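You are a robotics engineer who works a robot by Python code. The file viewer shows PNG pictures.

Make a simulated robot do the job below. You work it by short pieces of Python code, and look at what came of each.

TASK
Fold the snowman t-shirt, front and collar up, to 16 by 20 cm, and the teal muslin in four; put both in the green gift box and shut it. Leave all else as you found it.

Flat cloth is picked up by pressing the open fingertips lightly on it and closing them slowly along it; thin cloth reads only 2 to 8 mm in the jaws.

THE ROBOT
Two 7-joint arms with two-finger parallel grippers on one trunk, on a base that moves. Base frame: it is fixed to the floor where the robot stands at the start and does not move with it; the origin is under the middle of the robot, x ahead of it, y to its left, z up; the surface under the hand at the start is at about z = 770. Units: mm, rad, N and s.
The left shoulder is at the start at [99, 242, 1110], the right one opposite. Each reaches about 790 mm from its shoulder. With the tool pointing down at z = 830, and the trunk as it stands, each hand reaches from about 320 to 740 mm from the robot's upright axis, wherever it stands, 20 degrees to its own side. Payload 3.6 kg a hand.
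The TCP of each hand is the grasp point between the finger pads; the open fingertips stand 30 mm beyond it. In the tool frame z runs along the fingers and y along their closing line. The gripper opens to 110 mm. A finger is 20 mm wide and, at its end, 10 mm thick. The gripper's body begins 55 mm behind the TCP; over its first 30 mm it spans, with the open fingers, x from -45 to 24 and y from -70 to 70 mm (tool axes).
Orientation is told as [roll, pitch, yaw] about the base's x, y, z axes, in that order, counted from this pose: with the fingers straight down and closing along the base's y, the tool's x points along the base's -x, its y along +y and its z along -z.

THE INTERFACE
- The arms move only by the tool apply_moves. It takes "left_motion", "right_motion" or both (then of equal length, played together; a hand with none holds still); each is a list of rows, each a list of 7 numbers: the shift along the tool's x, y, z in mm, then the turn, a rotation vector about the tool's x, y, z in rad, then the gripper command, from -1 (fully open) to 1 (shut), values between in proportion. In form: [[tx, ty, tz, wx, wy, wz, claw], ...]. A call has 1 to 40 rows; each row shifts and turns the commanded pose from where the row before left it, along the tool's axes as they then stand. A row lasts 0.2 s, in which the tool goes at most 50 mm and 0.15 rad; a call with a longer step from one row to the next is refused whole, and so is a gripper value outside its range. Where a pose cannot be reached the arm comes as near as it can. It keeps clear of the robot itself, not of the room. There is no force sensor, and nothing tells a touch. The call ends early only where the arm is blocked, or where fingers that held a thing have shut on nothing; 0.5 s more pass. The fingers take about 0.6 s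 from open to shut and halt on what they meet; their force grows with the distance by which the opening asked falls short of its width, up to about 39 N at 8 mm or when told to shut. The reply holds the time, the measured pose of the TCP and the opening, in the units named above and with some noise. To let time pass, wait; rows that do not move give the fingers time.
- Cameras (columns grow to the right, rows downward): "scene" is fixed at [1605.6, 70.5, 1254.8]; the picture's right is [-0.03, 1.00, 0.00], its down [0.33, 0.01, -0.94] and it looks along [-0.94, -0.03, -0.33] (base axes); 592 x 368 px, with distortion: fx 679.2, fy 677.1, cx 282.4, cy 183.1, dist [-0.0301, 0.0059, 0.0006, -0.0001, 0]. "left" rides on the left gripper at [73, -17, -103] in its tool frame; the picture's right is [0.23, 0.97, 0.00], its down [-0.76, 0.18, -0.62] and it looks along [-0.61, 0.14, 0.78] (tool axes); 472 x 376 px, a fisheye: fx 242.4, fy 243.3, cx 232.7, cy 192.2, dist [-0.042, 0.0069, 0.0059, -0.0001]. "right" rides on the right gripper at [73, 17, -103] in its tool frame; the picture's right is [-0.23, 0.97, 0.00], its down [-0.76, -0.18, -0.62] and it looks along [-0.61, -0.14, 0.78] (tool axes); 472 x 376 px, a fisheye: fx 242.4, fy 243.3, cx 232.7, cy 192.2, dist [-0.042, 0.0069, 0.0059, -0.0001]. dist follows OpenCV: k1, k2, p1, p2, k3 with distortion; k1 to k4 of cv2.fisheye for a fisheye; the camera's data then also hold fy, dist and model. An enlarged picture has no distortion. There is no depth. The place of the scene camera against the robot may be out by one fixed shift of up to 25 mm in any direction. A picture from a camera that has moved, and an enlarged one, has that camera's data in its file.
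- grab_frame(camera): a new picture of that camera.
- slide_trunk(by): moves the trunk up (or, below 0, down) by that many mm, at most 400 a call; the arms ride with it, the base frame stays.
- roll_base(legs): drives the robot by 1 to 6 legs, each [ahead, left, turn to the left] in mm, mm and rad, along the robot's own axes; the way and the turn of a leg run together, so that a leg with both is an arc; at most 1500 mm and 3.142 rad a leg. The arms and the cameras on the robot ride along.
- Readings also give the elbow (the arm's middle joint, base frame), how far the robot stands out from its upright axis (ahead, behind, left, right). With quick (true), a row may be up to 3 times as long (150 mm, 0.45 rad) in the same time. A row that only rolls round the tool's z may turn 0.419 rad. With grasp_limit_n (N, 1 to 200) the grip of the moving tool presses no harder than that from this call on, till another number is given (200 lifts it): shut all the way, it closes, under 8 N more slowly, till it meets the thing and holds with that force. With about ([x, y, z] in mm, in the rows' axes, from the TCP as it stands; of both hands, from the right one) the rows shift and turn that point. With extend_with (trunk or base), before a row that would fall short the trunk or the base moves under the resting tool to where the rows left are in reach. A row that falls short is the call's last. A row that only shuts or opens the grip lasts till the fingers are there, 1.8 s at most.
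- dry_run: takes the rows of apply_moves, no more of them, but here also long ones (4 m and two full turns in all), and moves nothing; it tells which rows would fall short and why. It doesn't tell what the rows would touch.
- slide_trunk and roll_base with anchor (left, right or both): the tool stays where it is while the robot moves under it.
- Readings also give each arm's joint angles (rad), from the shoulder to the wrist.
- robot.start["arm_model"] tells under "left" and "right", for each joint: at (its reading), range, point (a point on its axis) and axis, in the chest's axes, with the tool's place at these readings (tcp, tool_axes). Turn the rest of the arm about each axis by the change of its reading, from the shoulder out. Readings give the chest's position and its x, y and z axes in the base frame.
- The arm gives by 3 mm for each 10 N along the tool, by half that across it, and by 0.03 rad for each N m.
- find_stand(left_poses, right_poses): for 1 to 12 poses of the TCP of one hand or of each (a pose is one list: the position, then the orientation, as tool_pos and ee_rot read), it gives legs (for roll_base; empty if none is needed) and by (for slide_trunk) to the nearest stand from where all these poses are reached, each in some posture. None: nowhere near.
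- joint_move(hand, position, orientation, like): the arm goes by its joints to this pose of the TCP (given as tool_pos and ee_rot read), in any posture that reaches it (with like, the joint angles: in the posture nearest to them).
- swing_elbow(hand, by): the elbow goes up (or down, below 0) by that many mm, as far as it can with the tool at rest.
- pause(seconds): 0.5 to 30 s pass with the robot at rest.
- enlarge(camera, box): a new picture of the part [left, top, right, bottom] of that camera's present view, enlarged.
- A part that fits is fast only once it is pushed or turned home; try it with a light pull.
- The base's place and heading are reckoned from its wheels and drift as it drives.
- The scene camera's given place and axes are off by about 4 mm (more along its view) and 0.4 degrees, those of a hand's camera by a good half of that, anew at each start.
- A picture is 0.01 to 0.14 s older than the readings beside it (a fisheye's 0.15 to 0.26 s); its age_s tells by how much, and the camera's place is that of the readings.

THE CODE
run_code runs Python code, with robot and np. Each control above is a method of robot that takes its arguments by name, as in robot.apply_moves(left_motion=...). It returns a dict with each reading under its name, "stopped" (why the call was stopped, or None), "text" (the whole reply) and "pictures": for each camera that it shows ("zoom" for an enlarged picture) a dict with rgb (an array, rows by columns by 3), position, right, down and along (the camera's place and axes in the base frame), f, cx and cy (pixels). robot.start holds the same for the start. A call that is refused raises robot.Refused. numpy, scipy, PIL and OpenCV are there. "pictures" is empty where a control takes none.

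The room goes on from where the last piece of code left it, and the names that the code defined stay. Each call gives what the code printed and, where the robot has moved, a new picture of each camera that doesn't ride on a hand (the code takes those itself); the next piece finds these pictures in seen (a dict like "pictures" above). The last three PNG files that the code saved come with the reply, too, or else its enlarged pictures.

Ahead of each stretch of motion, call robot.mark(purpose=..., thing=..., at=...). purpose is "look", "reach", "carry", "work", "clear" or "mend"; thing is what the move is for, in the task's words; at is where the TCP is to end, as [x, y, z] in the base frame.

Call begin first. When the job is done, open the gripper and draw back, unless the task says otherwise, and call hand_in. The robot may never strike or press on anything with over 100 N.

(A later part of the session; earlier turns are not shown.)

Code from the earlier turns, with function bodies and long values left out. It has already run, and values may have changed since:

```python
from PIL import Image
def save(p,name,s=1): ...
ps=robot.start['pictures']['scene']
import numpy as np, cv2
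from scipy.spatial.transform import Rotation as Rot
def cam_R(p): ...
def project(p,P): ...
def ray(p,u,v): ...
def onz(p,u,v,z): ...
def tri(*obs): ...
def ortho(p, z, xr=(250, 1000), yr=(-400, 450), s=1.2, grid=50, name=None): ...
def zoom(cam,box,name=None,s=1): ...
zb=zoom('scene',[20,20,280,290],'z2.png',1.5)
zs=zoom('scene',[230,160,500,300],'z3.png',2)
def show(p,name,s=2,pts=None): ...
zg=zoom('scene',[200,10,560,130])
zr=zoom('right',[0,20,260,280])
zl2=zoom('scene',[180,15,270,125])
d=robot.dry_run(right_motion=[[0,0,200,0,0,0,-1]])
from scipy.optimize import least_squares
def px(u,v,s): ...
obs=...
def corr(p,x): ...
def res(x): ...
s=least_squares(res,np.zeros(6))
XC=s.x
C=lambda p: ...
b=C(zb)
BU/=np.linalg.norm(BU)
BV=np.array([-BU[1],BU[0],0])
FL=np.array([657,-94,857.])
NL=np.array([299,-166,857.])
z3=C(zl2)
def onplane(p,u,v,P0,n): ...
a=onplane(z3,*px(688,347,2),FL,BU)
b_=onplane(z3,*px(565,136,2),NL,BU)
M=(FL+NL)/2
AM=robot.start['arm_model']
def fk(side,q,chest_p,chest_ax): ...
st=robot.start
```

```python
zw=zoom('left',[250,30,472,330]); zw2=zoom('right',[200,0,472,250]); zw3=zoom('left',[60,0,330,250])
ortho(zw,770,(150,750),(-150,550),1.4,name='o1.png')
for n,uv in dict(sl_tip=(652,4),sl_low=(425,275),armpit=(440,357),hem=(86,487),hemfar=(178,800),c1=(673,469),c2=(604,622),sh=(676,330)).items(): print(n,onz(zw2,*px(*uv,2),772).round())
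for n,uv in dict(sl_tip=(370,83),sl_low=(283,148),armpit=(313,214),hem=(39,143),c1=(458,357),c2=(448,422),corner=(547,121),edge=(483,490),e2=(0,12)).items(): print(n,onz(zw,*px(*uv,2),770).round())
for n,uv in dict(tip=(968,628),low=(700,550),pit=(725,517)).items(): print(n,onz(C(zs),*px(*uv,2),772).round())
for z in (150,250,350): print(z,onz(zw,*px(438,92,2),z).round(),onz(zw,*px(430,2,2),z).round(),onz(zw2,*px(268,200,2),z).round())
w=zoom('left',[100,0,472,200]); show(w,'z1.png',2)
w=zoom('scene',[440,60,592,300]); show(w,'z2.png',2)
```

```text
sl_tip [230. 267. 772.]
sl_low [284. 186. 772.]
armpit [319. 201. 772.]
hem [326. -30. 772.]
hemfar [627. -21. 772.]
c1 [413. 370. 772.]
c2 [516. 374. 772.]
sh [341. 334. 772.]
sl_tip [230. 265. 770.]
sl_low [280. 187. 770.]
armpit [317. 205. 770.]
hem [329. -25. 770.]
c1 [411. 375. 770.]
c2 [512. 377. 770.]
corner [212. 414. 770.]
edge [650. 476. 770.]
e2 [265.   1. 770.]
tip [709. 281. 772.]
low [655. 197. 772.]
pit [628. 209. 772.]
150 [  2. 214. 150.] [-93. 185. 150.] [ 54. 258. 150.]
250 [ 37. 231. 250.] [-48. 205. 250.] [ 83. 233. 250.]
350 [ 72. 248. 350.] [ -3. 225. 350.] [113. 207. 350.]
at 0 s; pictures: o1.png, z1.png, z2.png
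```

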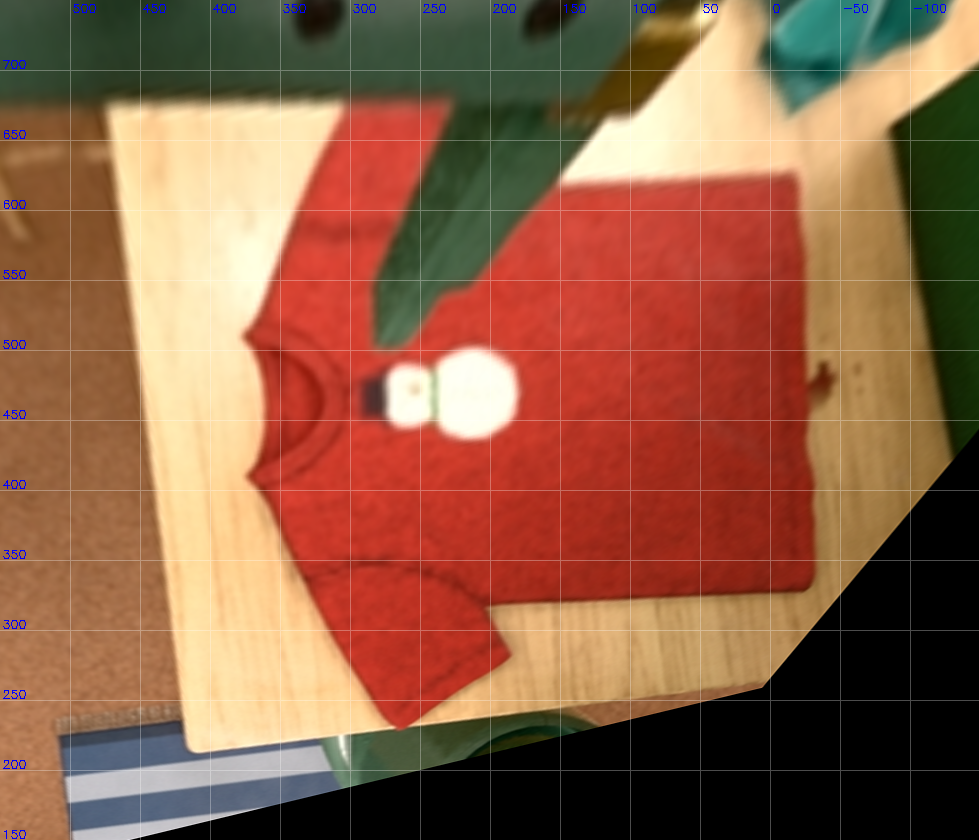

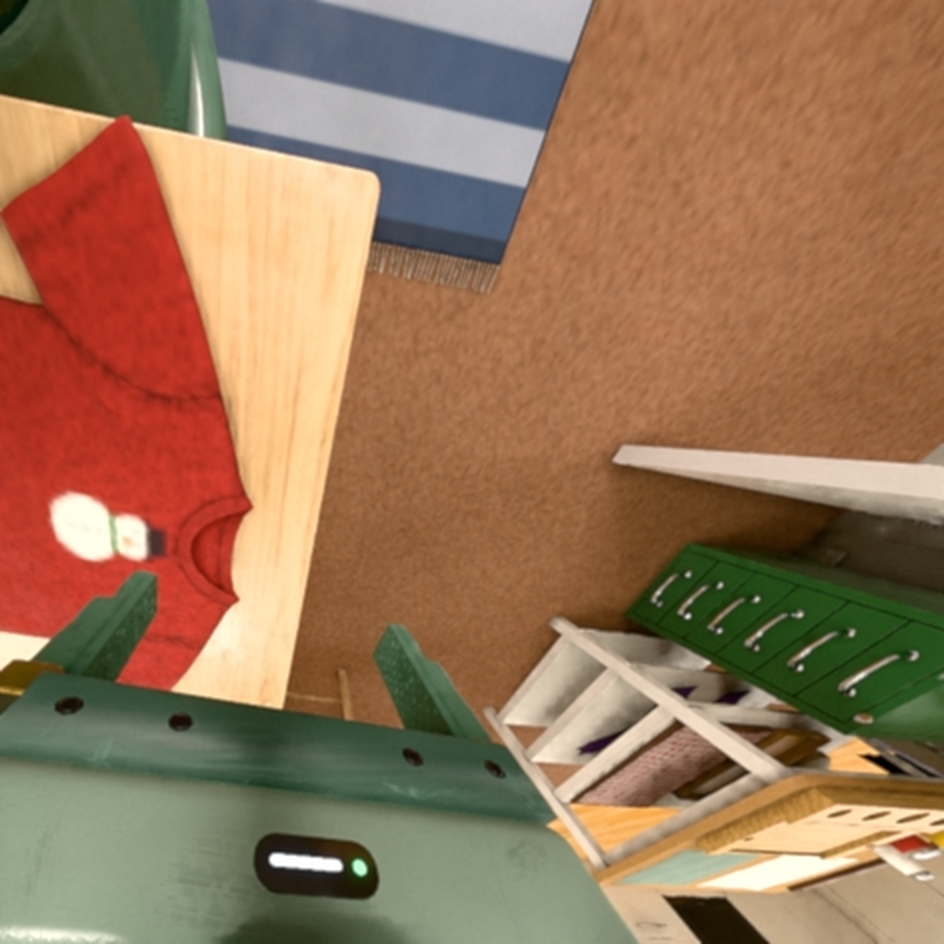

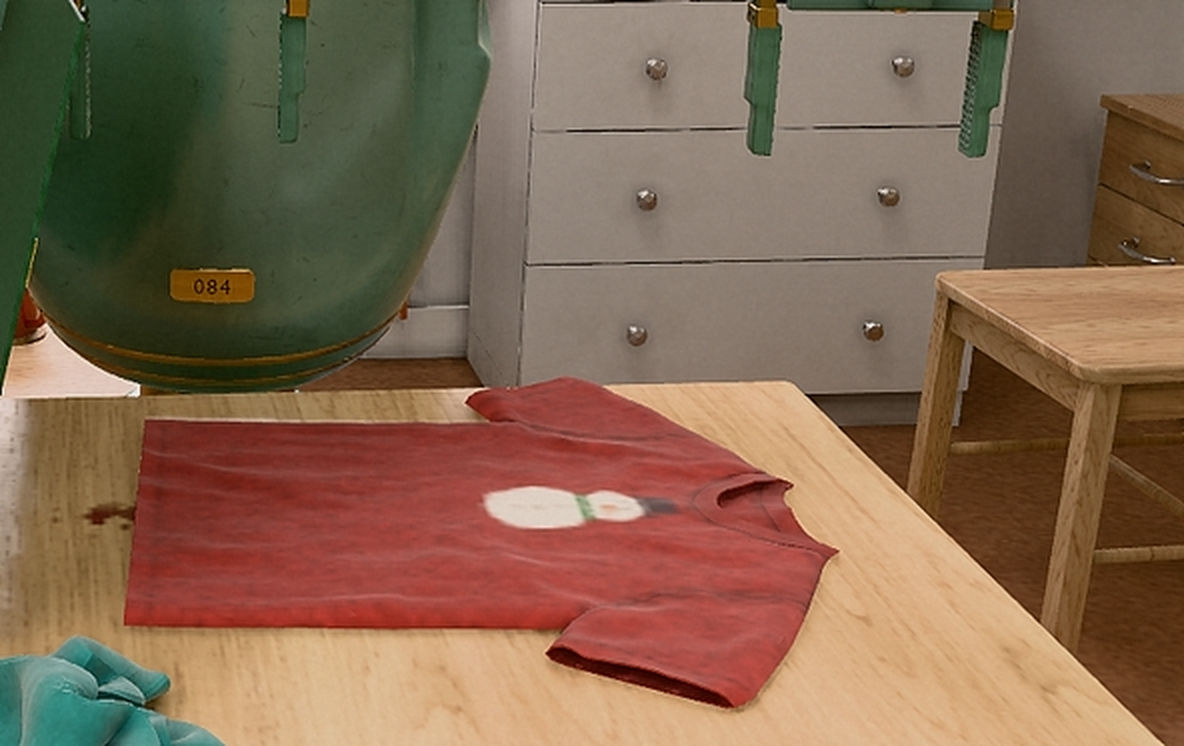

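```python
zz=zoom('left',[200,0,472,260])
ortho(zz,0,(-900,1000),(-300,1500),0.5,grid=200,name='o1.png')
ortho(zw,0,(-900,1000),(-300,1500),0.5,grid=200,name='o2.png')
show(zoom('scene',[130,0,400,170]),'z1.png',2)
sc=C(ps)
for z in (450,600,750): print(z,onz(sc,517,148,z).round(),onz(sc,560,180,z).round())
```

```text
450 [-1158.   952.   450.] [-748.  991.  450.]
600 [-641.  786.  600.] [-307.  818.  600.]
750 [-123.  620.  750.] [134. 644. 750.]
at 0 s; pictures: o1.png, o2.png, z1.png
```

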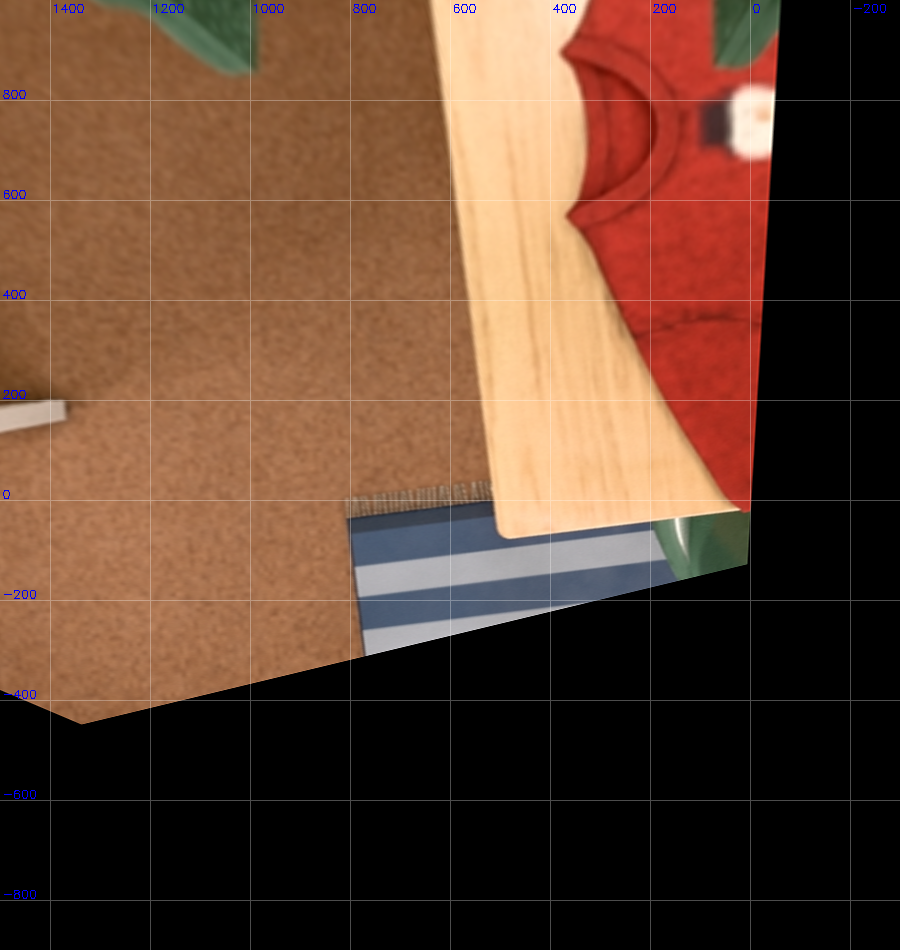

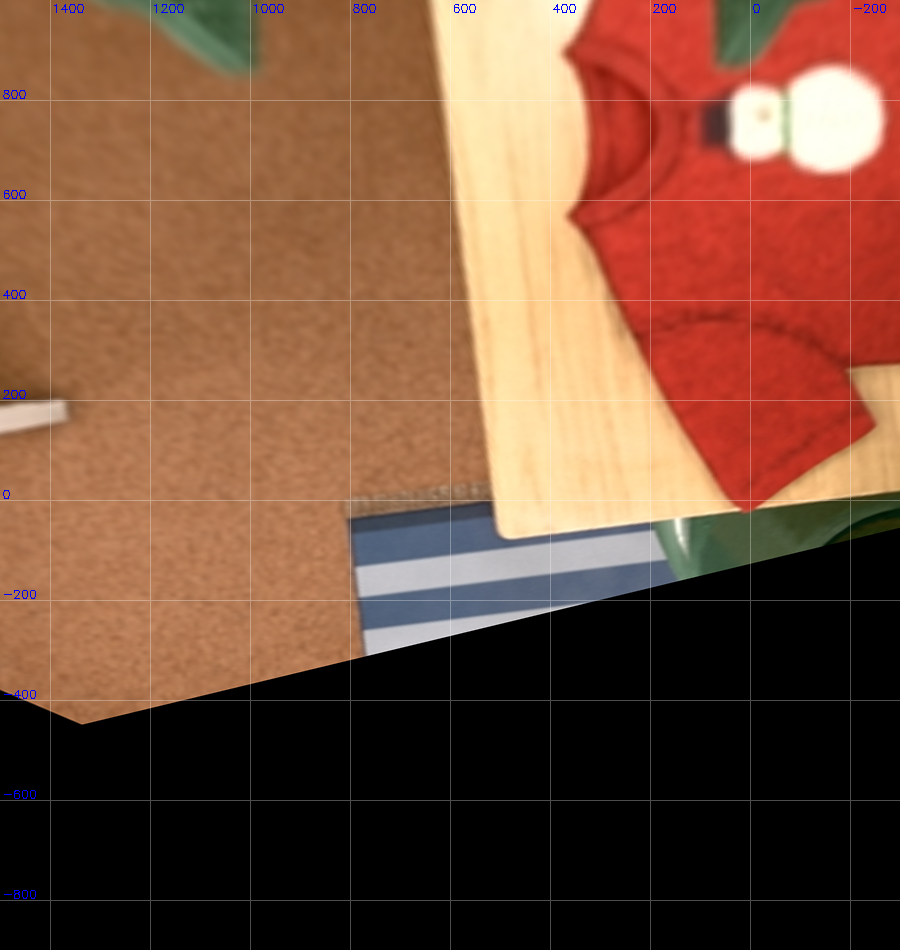

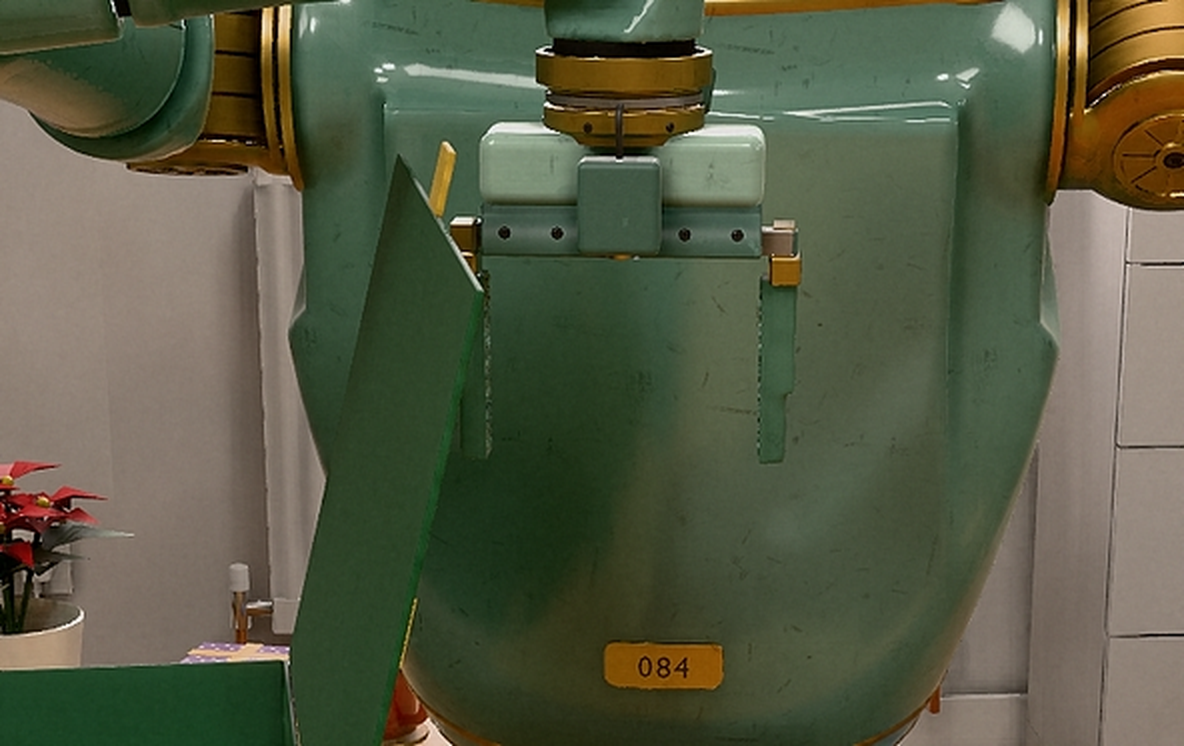

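```python
R0=np.diag([-1.,1,-1])
def rpy2R(r): return Rot.from_euler('xyz',r).as_matrix()@R0
def R2rpy(R): return Rot.from_matrix(R@R0).as_euler('xyz')
ST={'last':robot.start}
CMD={}
def sync(r,sides=('left','right')):
    for s in sides:
        g=CMD[s][2] if s in CMD else 110.
        CMD[s]=(np.array(r[s+'_tool_pos'],float),rpy2R(r[s+'_ee_rot']),g)
def brief(r):
    ST['last']=r
    print('t',r.get('time_s'),'stopped',r['stopped'],'base',r.get('robot x, y, heading'),'chest',r.get('chest position'))
    for s in('left','right'):
        e=np.array(r[s+'_tool_pos'])-CMD[s][0] if s in CMD else None
        print(' ',s,r[s+'_tool_pos'],r[s+'_ee_rot'],'open',r[s+'_opening'],'elbow',r[s+'_elbow'],'err',None if e is None else e.round(1))
        print('     q',r[s+'_joint angles'])
def grab(c): return robot.grab_frame(camera=c)['pictures'][c]
robot.mark(purpose='reach',thing='snowman t-shirt',at=[399,-10,830])
r=robot.roll_base(legs=[[-95,70,0]]); sync(r); brief(r); print(r['text'])
w=zoom('right',[60,0,400,200]); show(w,'z1.png',2)
w2=zoom('left',[40,0,380,200]); show(w2,'z2.png',2)
```

```text
t 1.9 stopped None base [-95.4, 71.8, 0.001] chest [-13.7, 69.9, 1119.5]
  left [318.6, 463.5, 1009.8] [0.002, -0.005, 0.007] open 109.9 elbow [71.9, 614.0, 1158.9] err [0. 0. 0.]
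     q [2.637, 1.382, -2.211, 2.072, 2.473, -2.053, 1.347]
  right [321.3, 64.7, 1013.3] [-0.005, -0.001, -0.009] open 109.9 elbow [306.8, -223.2, 1174.9] err [0. 0. 0.]
     q [2.0, 0.257, -1.501, 1.868, -2.009, 2.0, -2.171]
time_s: 1.9
left_tool_pos: [318.6, 463.5, 1009.8]
left_ee_rot: [0.002, -0.005, 0.007]
left_opening: 109.9
left_joint angles: [2.637, 1.382, -2.211, 2.072, 2.473, -2.053, 1.347]
left_elbow: [71.9, 614.0, 1158.9]
right_tool_pos: [321.3, 64.7, 1013.3]
right_ee_rot: [-0.005, -0.001, -0.009]
right_opening: 109.9
right_joint angles: [2.0, 0.257, -1.501, 1.868, -2.009, 2.0, -2.171]
right_elbow: [306.8, -223.2, 1174.9]
trunk travel left (down, up): [-227.0, 536.0]
robot x, y, heading: [-95.4, 71.8, 0.001]
stands out: [480.0, 330.0, 610.0, 340.0]
chest position: [-13.7, 69.9, 1119.5]
chest axes: [[0.9752, 0.0, -0.2214], [-0.0001, 1.0, -0.0003], [0.2214, 0.0003, 0.9752]]
at 2 s; pictures: scene, z1.png, z2.png
```

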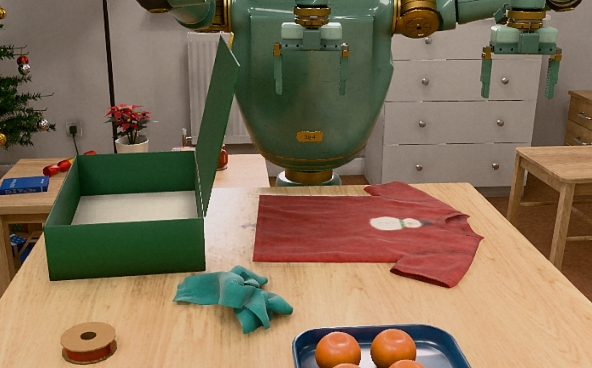

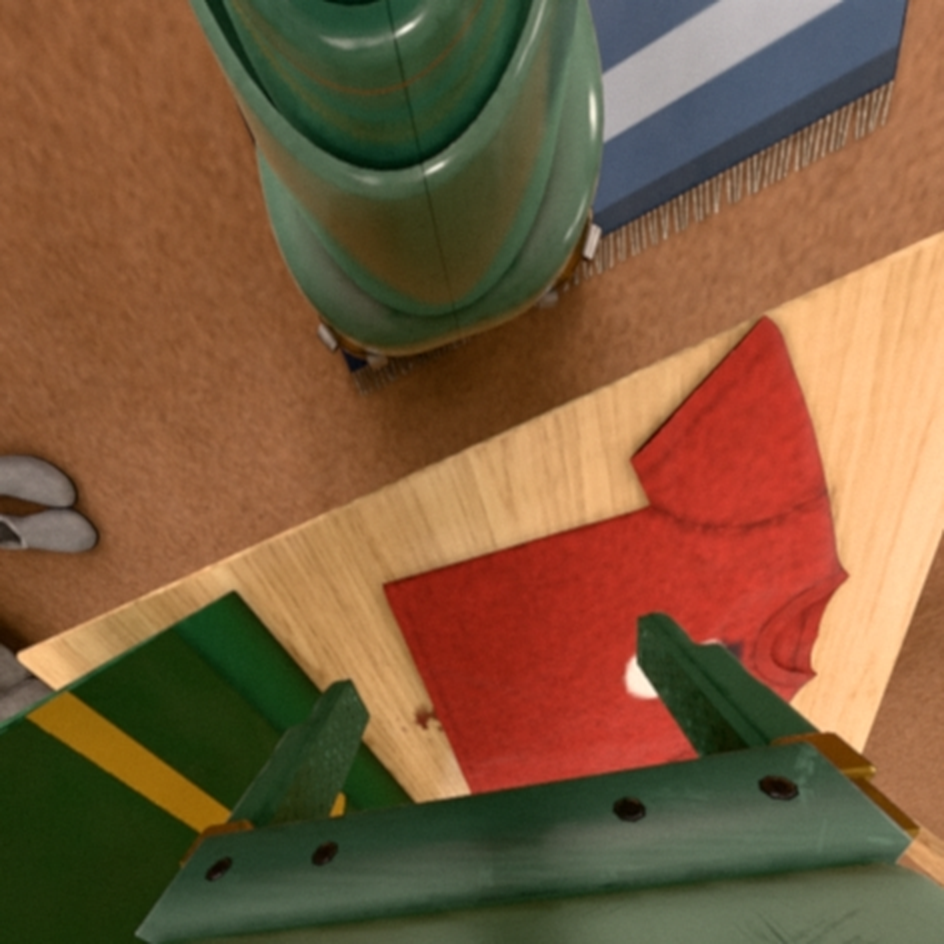

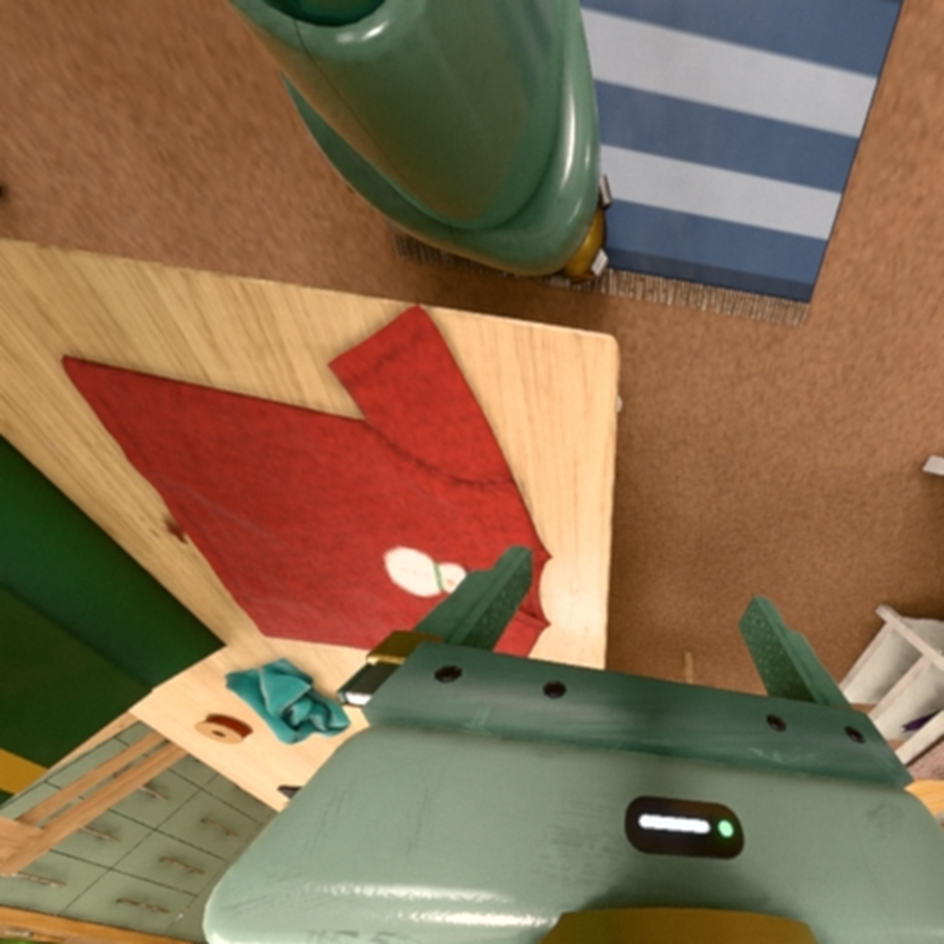

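```python
print(tri((w,*px(593,240,2)),(w2,*px(605,190,2))),tri((w,*px(548,298,2)),(w2,*px(598,262,2))))
print('leg foot',onz(w2,*px(621,403,2),0))
for z in (50,150,250): print(z,onz(w,*px(460,338,2),z).round(),onz(w2,*px(575,282,2),z).round(),onz(w2,*px(530,274,2),z).round())
print('table right corner',onz(w,*px(18,655,2),768))
for sd in('left','right'):
    P,Rm=fk(sd,r[sd+'_joint angles'],r['chest position'],r['chest axes']); print(P.round()[[1,3,5,7]].tolist(),Rm[:,2].round(3))
# shirt points seen anew
print(onz(w,*px(385,584,2),770).round(),onz(w2,*px(63,356,2),770).round(),onz(w,*px(848,575,2),772).round(),onz(w2,*px(552,556,2),772).round())
LD=np.cos(np.radians(14.3))*np.array([0,0,1.])+np.sin(np.radians(14.3))*BV
def d_lid(P):
    P=np.atleast_2d(P); a=np.clip((P-NL)@BU,0,365); b=np.clip((P-NL)@LD,0,239)
    d=np.linalg.norm(P-(NL+a[:,None]*BU+b[:,None]*LD),axis=1)
    a=np.clip((P-NL)@BU,170,195); b=np.clip((P-NL)@LD,0,267)
    return np.minimum(d,np.linalg.norm(P-(NL+a[:,None]*BU+b[:,None]*LD),axis=1))
def swivel_clear(S,W,angs=(-60,-30,0,30,60,90)):
    S=np.array(S,float);W=np.array(W,float); d=np.linalg.norm(W-S); n=(W-S)/d
    if d>602: return 'far %.0f'%d
    a=(313**2-289**2+d*d)/(2*d); h=np.sqrt(313**2-a*a)
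    out=np.cross(n,[0,0,1.]); out/=np.linalg.norm(out); up=np.cross(out,n)
    o=[]
    for t in np.radians(angs):
        E=S+a*n+h*(np.cos(t)*out+np.sin(t)*up)
        o.append(int(min(d_lid(np.linspace(E,W,30)).min(),d_lid(np.linspace(S,E,30)).min()-10)))
    return int(d),o
for by in (250,300,350,400):
    S=(-95+99,by-242,1110); print(by)
    for T,tl in (((399,-12,800),0),((399,-12,800),20),((400,45,950),20),((480,48,880),20),((565,50,800),20),((340,55,800),0),((480,55,800),0)):
        W=np.array(T)+195*np.array([0,np.sin(np.radians(tl)),np.cos(np.radians(tl))])
        print('  ',T,tl,swivel_clear(S,W))
```

```text
(array([ 16.3, 307.3, 189.3]), array([39.9, 39.9])) (array([  25.9,  268.9, -105.5]), array([25.2, 25.2]))
leg foot [263.97425528 388.51893719   0.        ]
50 [87. 65. 50.] [ 73. 246.  50.] [ 85. 145.  50.]
150 [102.  67. 150.] [ 89. 265. 150.] [100. 173. 150.]
250 [117.  69. 250.] [106. 284. 250.] [115. 202. 250.]
table right corner [ 305.48670334 -429.0741416   768.        ]
[[-12.0, 301.0, 1116.0], [54.0, 602.0, 1169.0], [298.0, 451.0, 1207.0], [302.0, 453.0, 1017.0]] [ 0.022  0.012 -1.   ]
[[-12.0, -183.0, 1111.0], [289.0, -234.0, 1181.0], [301.0, 54.0, 1207.0], [305.0, 55.0, 1017.0]] [ 0.02   0.005 -1.   ]
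[328. -31. 770.] [328. -25. 770.] [415. 369. 772.] [408. 376. 772.]
250
   (399, -12, 800) 0 (411, [85, 31, 2, 0, 40, 82])
   (399, -12, 800) 20 (417, [124, 54, 8, 15, 86, 141])
   (400, 45, 950) 20 (410, [100, 9, 35, 125, 179, 187])
   (480, 48, 880) 20 (490, [113, 35, -8, 76, 138, 172])
   (565, 50, 800) 20 (585, [144, 112, 95, 97, 123, 159])
   (340, 55, 800) 0 (358, [136, 71, 27, 22, 96, 151])
   (480, 55, 800) 0 (491, [105, 36, 0, 25, 85, 128])
300
   (399, -12, 800) 0 (417, [93, 52, 17, 3, 49, 87])
   (399, -12, 800) 20 (414, [144, 78, 31, 26, 96, 146])
   (400, 45, 950) 20 (400, [120, 34, 39, 133, 183, 187])
   (480, 48, 880) 20 (481, [136, 56, 9, 86, 147, 177])
   (565, 50, 800) 20 (578, [164, 127, 105, 107, 140, 179])
   (340, 55, 800) 0 (355, [153, 96, 51, 36, 103, 154])
   (480, 55, 800) 0 (489, [131, 62, 21, 38, 97, 134])
350
   (399, -12, 800) 0 (428, [93, 72, 39, 23, 61, 92])
   (399, -12, 800) 20 (418, [159, 104, 58, 45, 106, 151])
   (400, 45, 950) 20 (396, [143, 64, 58, 142, 186, 187])
   (480, 48, 880) 20 (478, [161, 82, 36, 98, 156, 180])
   (565, 50, 800) 20 (575, [186, 148, 124, 127, 160, 186])
   (340, 55, 800) 0 (359, [168, 120, 78, 59, 111, 157])
   (480, 55, 800) 0 (492, [141, 91, 47, 54, 109, 141])
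400
   (399, -12, 800) 0 (445, [93, 91, 61, 47, 74, 93])
   (399, -12, 800) 20 (427, [159, 128, 86, 71, 119, 156])
   (400, 45, 950) 20 (399, [169, 97, 86, 156, 187, 187])
   (480, 48, 880) 20 (480, [182, 111, 68, 117, 165, 182])
   (565, 50, 800) 20 (576, [186, 174, 150, 153, 182, 186])
   (340, 55, 800) 0 (369, [168, 141, 104, 84, 123, 161])
   (480, 55, 800) 0 (500, [141, 121, 78, 79, 122, 141])
at 2 s; pictures: none, as the robot has not moved
```

```python
r=robot.roll_base(legs=[[0,328,-0.1]],anchor='both'); brief(r); sync(r); print(r['stands out'])
```

```text
t 9.2 stopped None base [-77.4, 402.3, -0.109] chest [14.4, 410.0, 1116.7]
  left [318.8, 464.8, 1009.0] [-0.004, -0.003, -0.002] open 109.9 elbow [284.0, 718.9, 1292.0] err [ 0.2  1.3 -0.8]
     q [2.512, 0.463, -1.979, 2.182, 2.489, -1.438, 2.012]
  right [317.3, 65.8, 1013.2] [-0.007, -0.002, -0.016] open 109.9 elbow [88.9, -146.1, 1157.0] err [-4.   1.1 -0.1]
     q [2.182, 1.213, -1.702, 2.152, -2.028, 2.059, -2.985]
[480.0, 330.0, 440.0, 570.0]
at 9 s; pictures: scene
```

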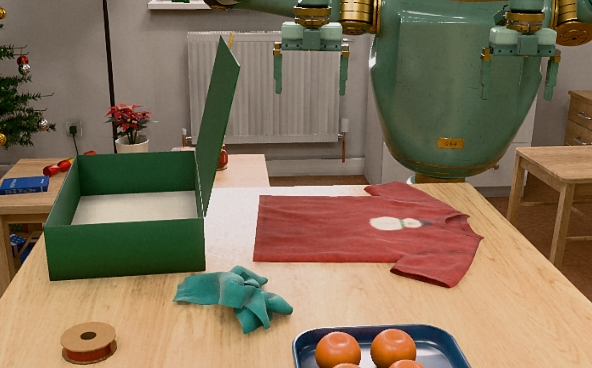

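```python
from scipy.spatial.transform import Slerp
from scipy.interpolate import PchipInterpolator
def claw(w): return float(np.clip(1-2*w/110.,-1,1))
def ori(yaw=0,lean=0,toward=0):
    # yaw in deg; lean (deg): wrist is displaced from the tips toward the azimuth 'toward' (deg)
    Rz=Rot.from_euler('z',yaw,degrees=True).as_matrix()
    a=np.radians(toward); ax=np.array([-np.sin(a),np.cos(a),0])
    return Rot.from_rotvec(ax*np.radians(lean)).as_matrix()@Rz@R0
def tcp_of(tip,R): return np.array(tip,float)-30*R[:,2]
def tip_of(side): p,R,g=CMD[side]; return p+30*R[:,2]
def path(side,wps,start=None):
    # wps: list of (n_rows, tip position, R, opening); smooth through the points
    p0,Rr,g0=start or CMD[side]
    t=[0];P=[p0+30*Rr[:,2]];Rs=[Rr];G=[g0]
    for n,p,R,g in wps:
        t.append(t[-1]+n); P.append(P[-1] if p is None else np.array(p,float)); Rs.append(Rs[-1] if R is None else R); G.append(G[-1] if g is None else g)
    ts=np.arange(1,t[-1]+1)
    Pi=PchipInterpolator(t,np.array(P))(ts) if len(t)>2 else np.array([P[0]+(P[1]-P[0])*k/t[-1] for k in ts])
    Ri=Slerp(t,Rot.from_matrix(np.array(Rs)))(ts).as_matrix(); Gi=np.interp(ts,t,G)
    return [(tcp_of(p,R),R,g) for p,R,g in zip(Pi,Ri,Gi)]
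def rows_of(side,poses,start=None):
    p,R,g=start or CMD[side]; out=[]
    for p2,R2,g2 in poses:
        out.append([*map(float,R.T@(p2-p)),*map(float,Rot.from_matrix(R.T@R2).as_rotvec()),claw(g2)]); p,R=p2,R2
    return out
def chk(rows):
    a=np.array(rows); return round(np.linalg.norm(a[:,:3],axis=1).max(),1),round(np.linalg.norm(a[:,3:6],axis=1).max(),3),len(a)
def dry(L=None,R=None):
    kw={}
    if L: kw['left_motion']=rows_of('left',L); print('L',chk(kw['left_motion']))
    if R: kw['right_motion']=rows_of('right',R); print('R',chk(kw['right_motion']))
    d=robot.dry_run(**kw); print(d['text']); return d['text'].startswith('every row')
def go(L=None,R=None,quiet=False,**k):
    kw={}
    if L: kw['left_motion']=rows_of('left',L)
    if R: kw['right_motion']=rows_of('right',R)
    r=robot.apply_moves(**kw,**k)
    if L: CMD['left']=L[-1]
    if R: CMD['right']=R[-1]
    ST['last']=r
    if not quiet or r['stopped']: brief(r)
    if r['stopped'] or 'short' in r['text']: print(r['text'])
    return r
w=zoom('right',[60,0,400,200]); w2=zoom('left',[40,0,380,200])
ortho(w,770,(200,700),(-150,500),1.6,name='o1.png'); ortho(w2,770,(200,700),(-150,500),1.6,name='o2.png')
show(zoom('scene',[220,10,580,130]),'z1.png',2)
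```

```text
at 9 s; pictures: o1.png, o2.png, z1.png
```

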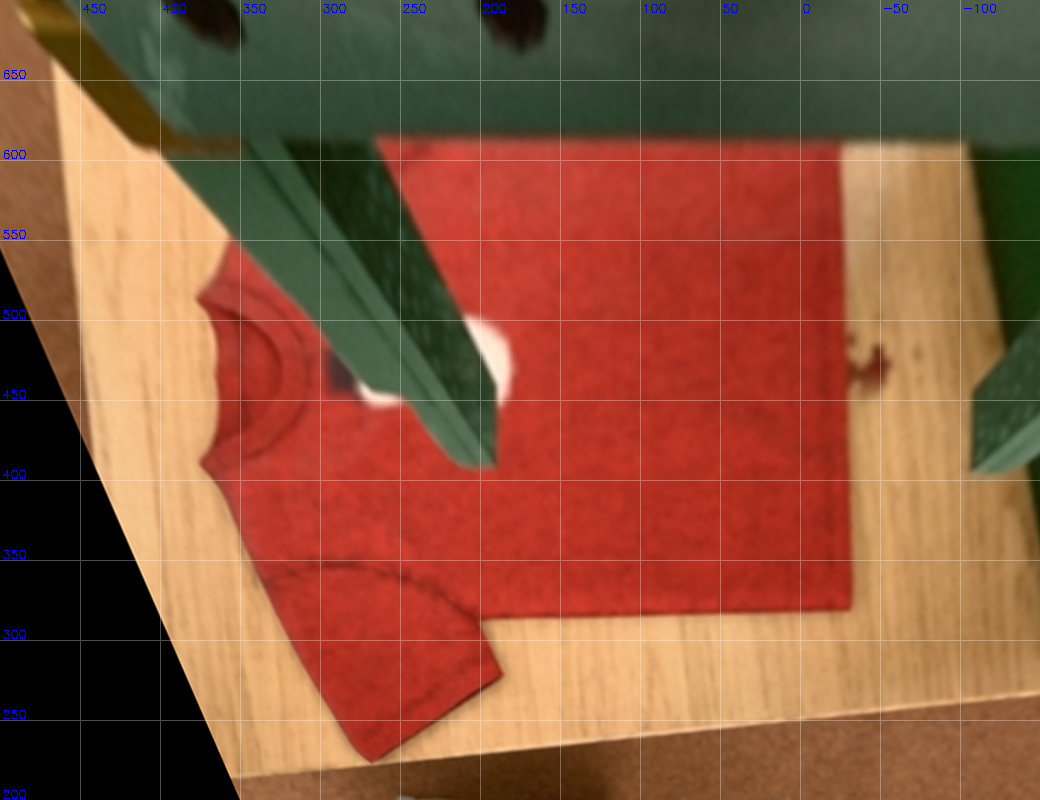

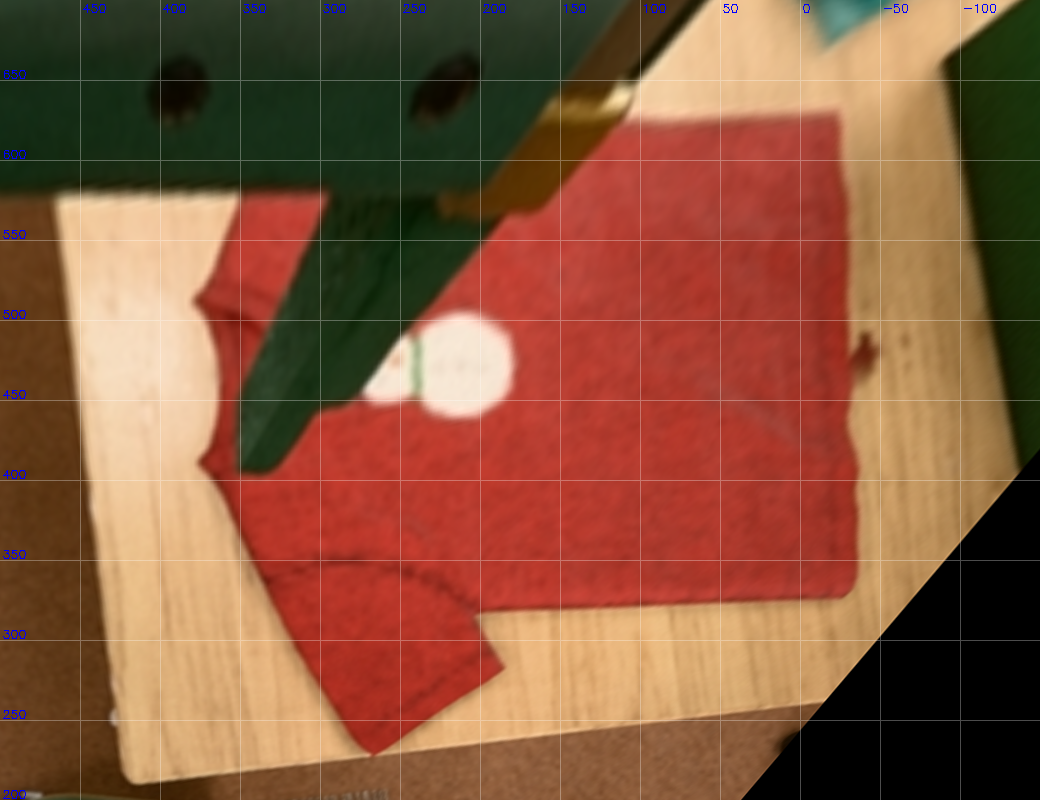

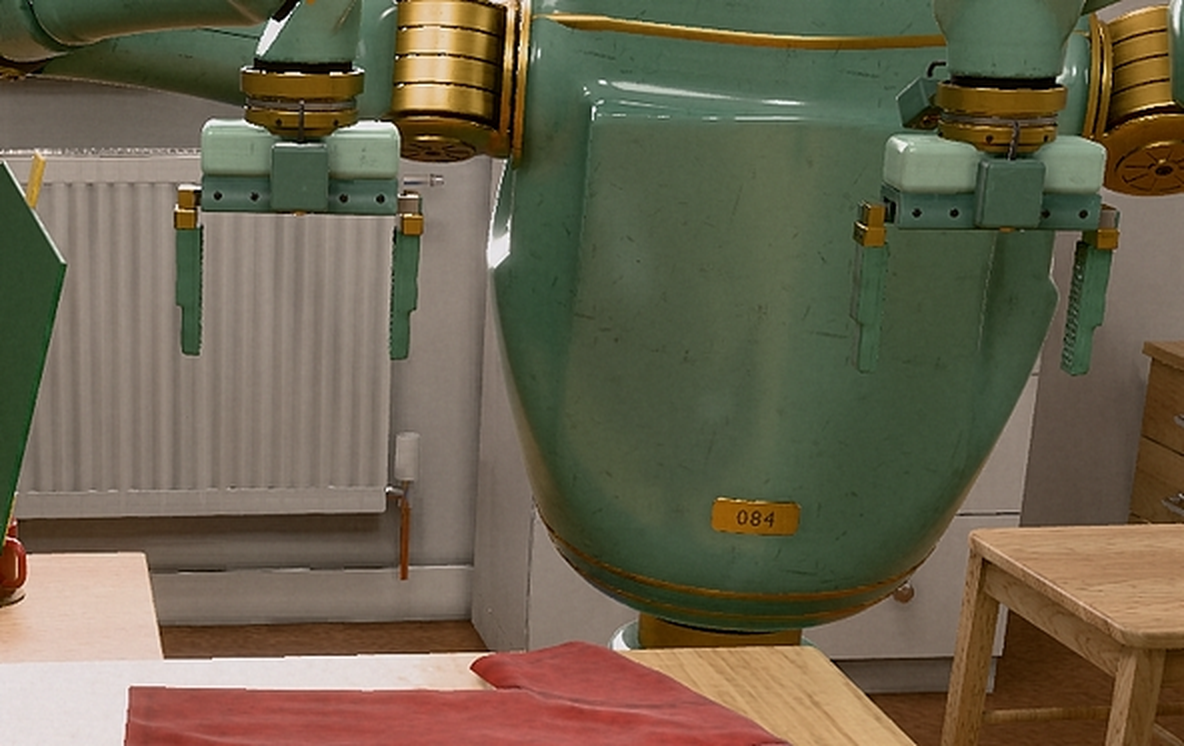

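```python
RR=ori(-88,8,90); RL=ori(-88)
Rp=path('right',[(8,(358,48,885),ori(-62,6,90),70),(7,(393,-16,790),RR,56)])
Lp=path('left',[(8,(352,390,880),ori(-55),70),(7,(381,329,790),RL,56)])
if dry(Lp,Rp):
    robot.mark(purpose='reach',thing='snowman t-shirt',at=[393,-12,800])
    r=go(Lp,Rp)
    a=zoom('right',[110,40,350,260]); b=zoom('left',[110,40,350,260])
    show(a,'z1.png',1.6); show(b,'z2.png',1.6); show(zoom('scene',[170,20,530,280]),'z3.png',2)
```

```text
L (np.float64(16.1), np.float64(0.12), 15)
R (np.float64(19.2), np.float64(0.134), 15)
every row is in reach
t 13.6 stopped None base [-77.4, 402.2, -0.109] chest [14.4, 409.9, 1116.7]
  left [379.1, 328.6, 818.7] [-0.003, 0.005, -1.534] open 55.1 elbow [356.1, 588.9, 1090.0] err [-1.9 -0.4 -1.3]
     q [1.758, 0.068, -1.848, 1.585, 1.981, -1.566, 0.567]
  right [391.4, -12.6, 819.4] [0.0, -0.14, -1.536] open 55.1 elbow [128.2, -131.8, 1074.0] err [-1.6 -0.8 -0.3]
     q [1.593, 1.096, -1.649, 1.765, -2.332, 1.667, -1.504]
at 14 s; pictures: scene, z1.png, z2.png, z3.png
```

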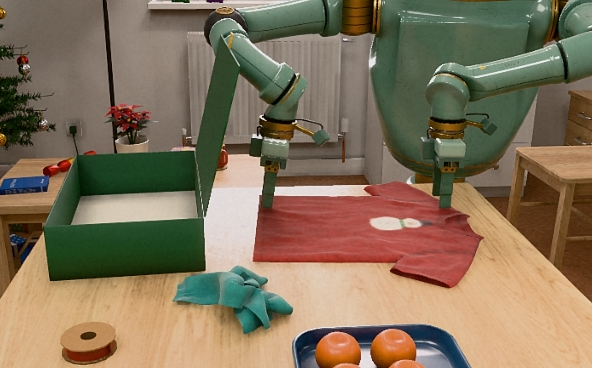

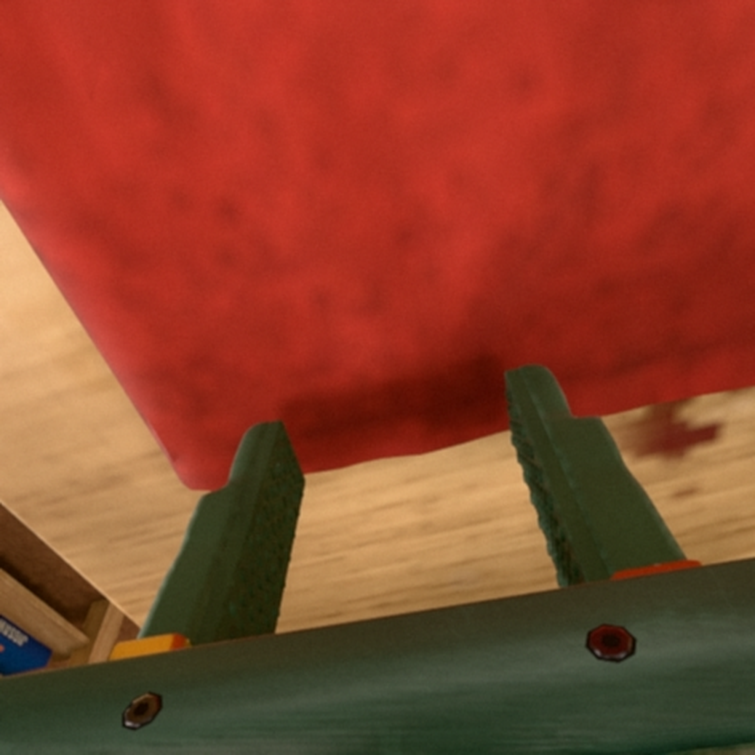

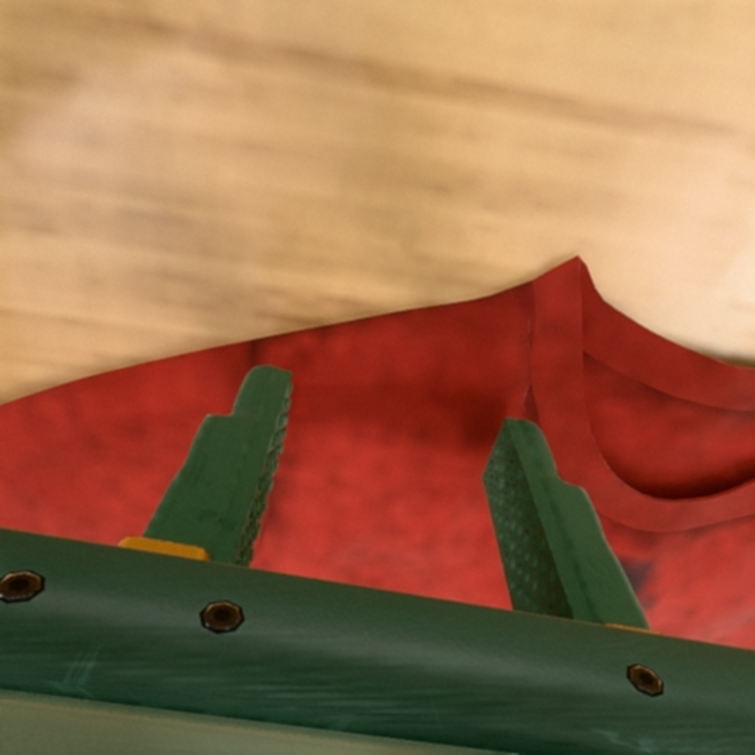

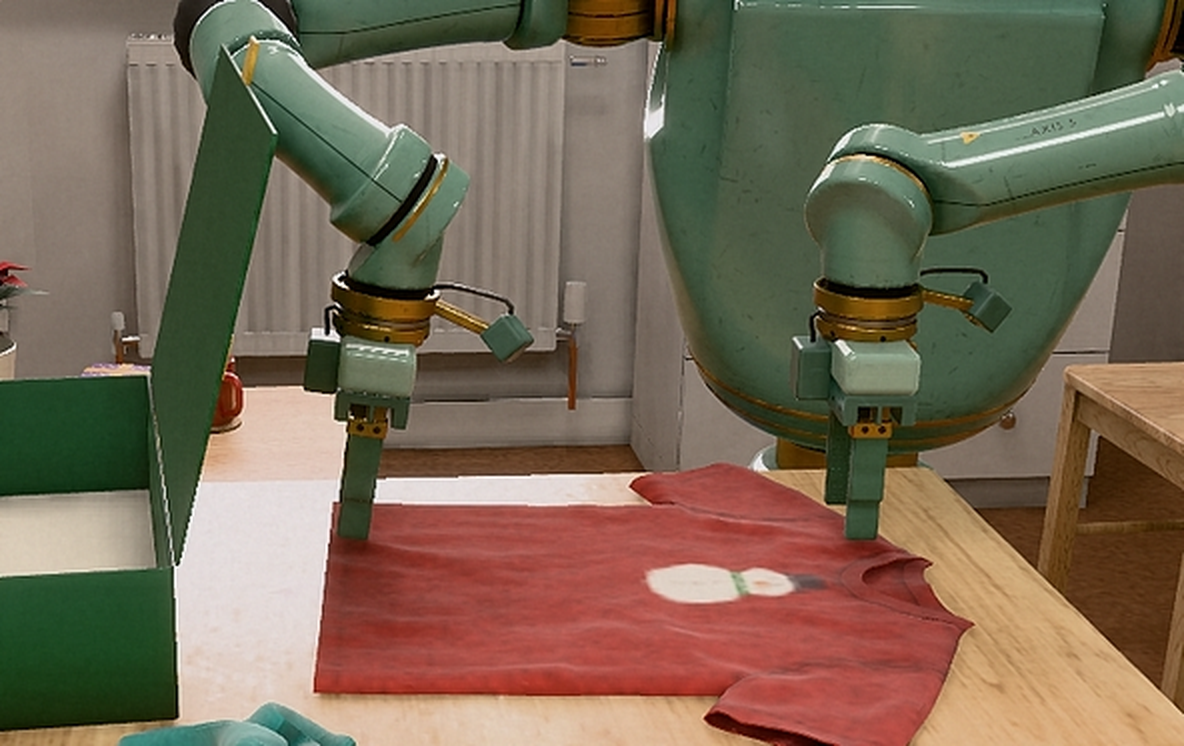

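```python
def zerr(r,s): return r[s+'_tool_pos'][2]-CMD[s][0][2]
base={s:zerr(r,s) for s in('left','right')}
r=go(path('left',[(4,(382,329,771),None,None)]),path('right',[(4,(394,-16,772),None,None)]),quiet=True)
print({s:(round(tip_of(s)[2],1),round(zerr(r,s)-base[s],2)) for s in base})
for i in range(5):
    mv={s:(zerr(r,s)-base[s]<1.3) for s in base}
    if not any(mv.values()): break
    P={s:path(s,[(1,tip_of(s)-[0,0,2 if mv[s] else 0],None,None)]) for s in base}
    r=go(P['left'],P['right'],quiet=True)
    print({s:(round(tip_of(s)[2],1),round(zerr(r,s)-base[s],2)) for s in base})
brief(r)
a=zoom('right',[110,40,350,260]); b=zoom('left',[110,40,350,260])
show(a,'z1.png',1.3); show(b,'z2.png',1.3)
```

```text
{'left': (np.float64(771.0), np.float64(3.9)), 'right': (np.float64(772.0), np.float64(2.7))}
t 14.7 stopped None base [-77.4, 402.2, -0.11] chest [13.2, 410.4, 1117.0]
  left [379.4, 328.6, 803.6] [0.005, 0.002, -1.533] open 55.1 elbow [354.8, 588.0, 1079.0] err [-2.6 -0.4  2.6]
     q [1.721, 0.065, -1.861, 1.566, 1.936, -1.546, 0.559]
  right [392.4, -12.2, 804.1] [0.0, -0.142, -1.536] open 55.1 elbow [131.0, -128.7, 1067.0] err [-1.6 -0.4  2.4]
     q [1.557, 1.077, -1.651, 1.735, -2.335, 1.627, -1.489]
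at 15 s; pictures: scene, z1.png, z2.png
```

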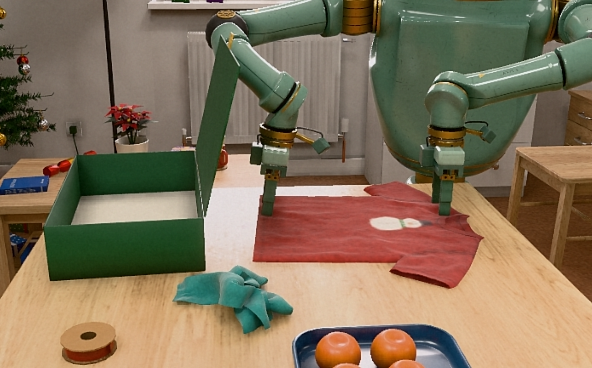

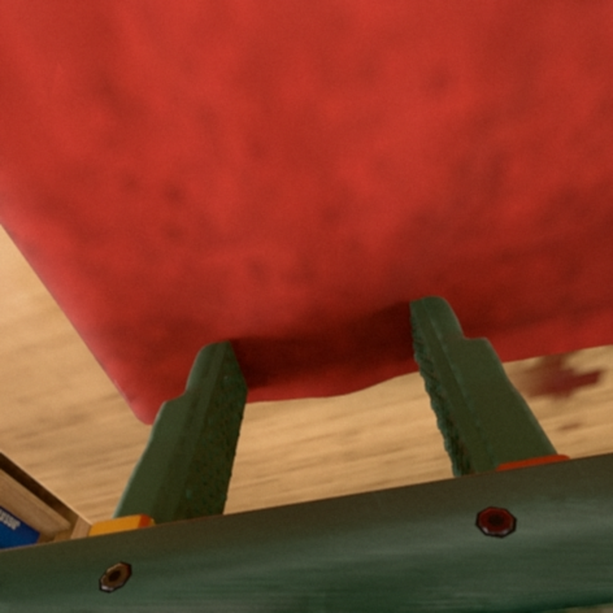

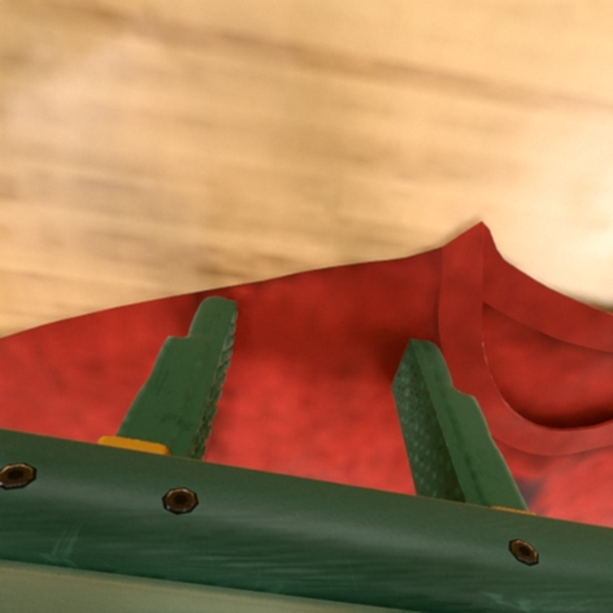

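```python
robot.mark(purpose='work',thing='snowman t-shirt',at=[393,-12,804])
r=go(path('left',[(2,(382,329,772.5),None,46),(9,None,None,0),(2,None,None,0)]),path('right',[(2,(394,-16,772.5),None,46),(9,None,None,0),(2,None,None,0)]))
a=zoom('right',[110,40,350,260]); b=zoom('left',[110,40,350,260])
show(a,'z1.png',1.5); show(b,'z2.png',1.5); show(zoom('scene',[230,160,500,300]),'z3.png',2)
```

```text
t 23.8 stopped None base [-77.4, 402.2, -0.109] chest [13.6, 410.5, 1116.6]
  left [379.2, 328.6, 803.8] [0.003, 0.004, -1.534] open 5.4 elbow [355.1, 587.0, 1079.1] err [-2.8 -0.4  1.3]
     q [1.723, 0.063, -1.859, 1.567, 1.939, -1.548, 0.559]
  right [393.2, -12.0, 804.4] [0.002, -0.136, -1.539] open 5.9 elbow [131.0, -128.7, 1067.0] err [-0.8 -0.2  2.2]
     q [1.555, 1.079, -1.646, 1.733, -2.33, 1.623, -1.489]
at 24 s; pictures: scene, z1.png, z2.png, z3.png
```

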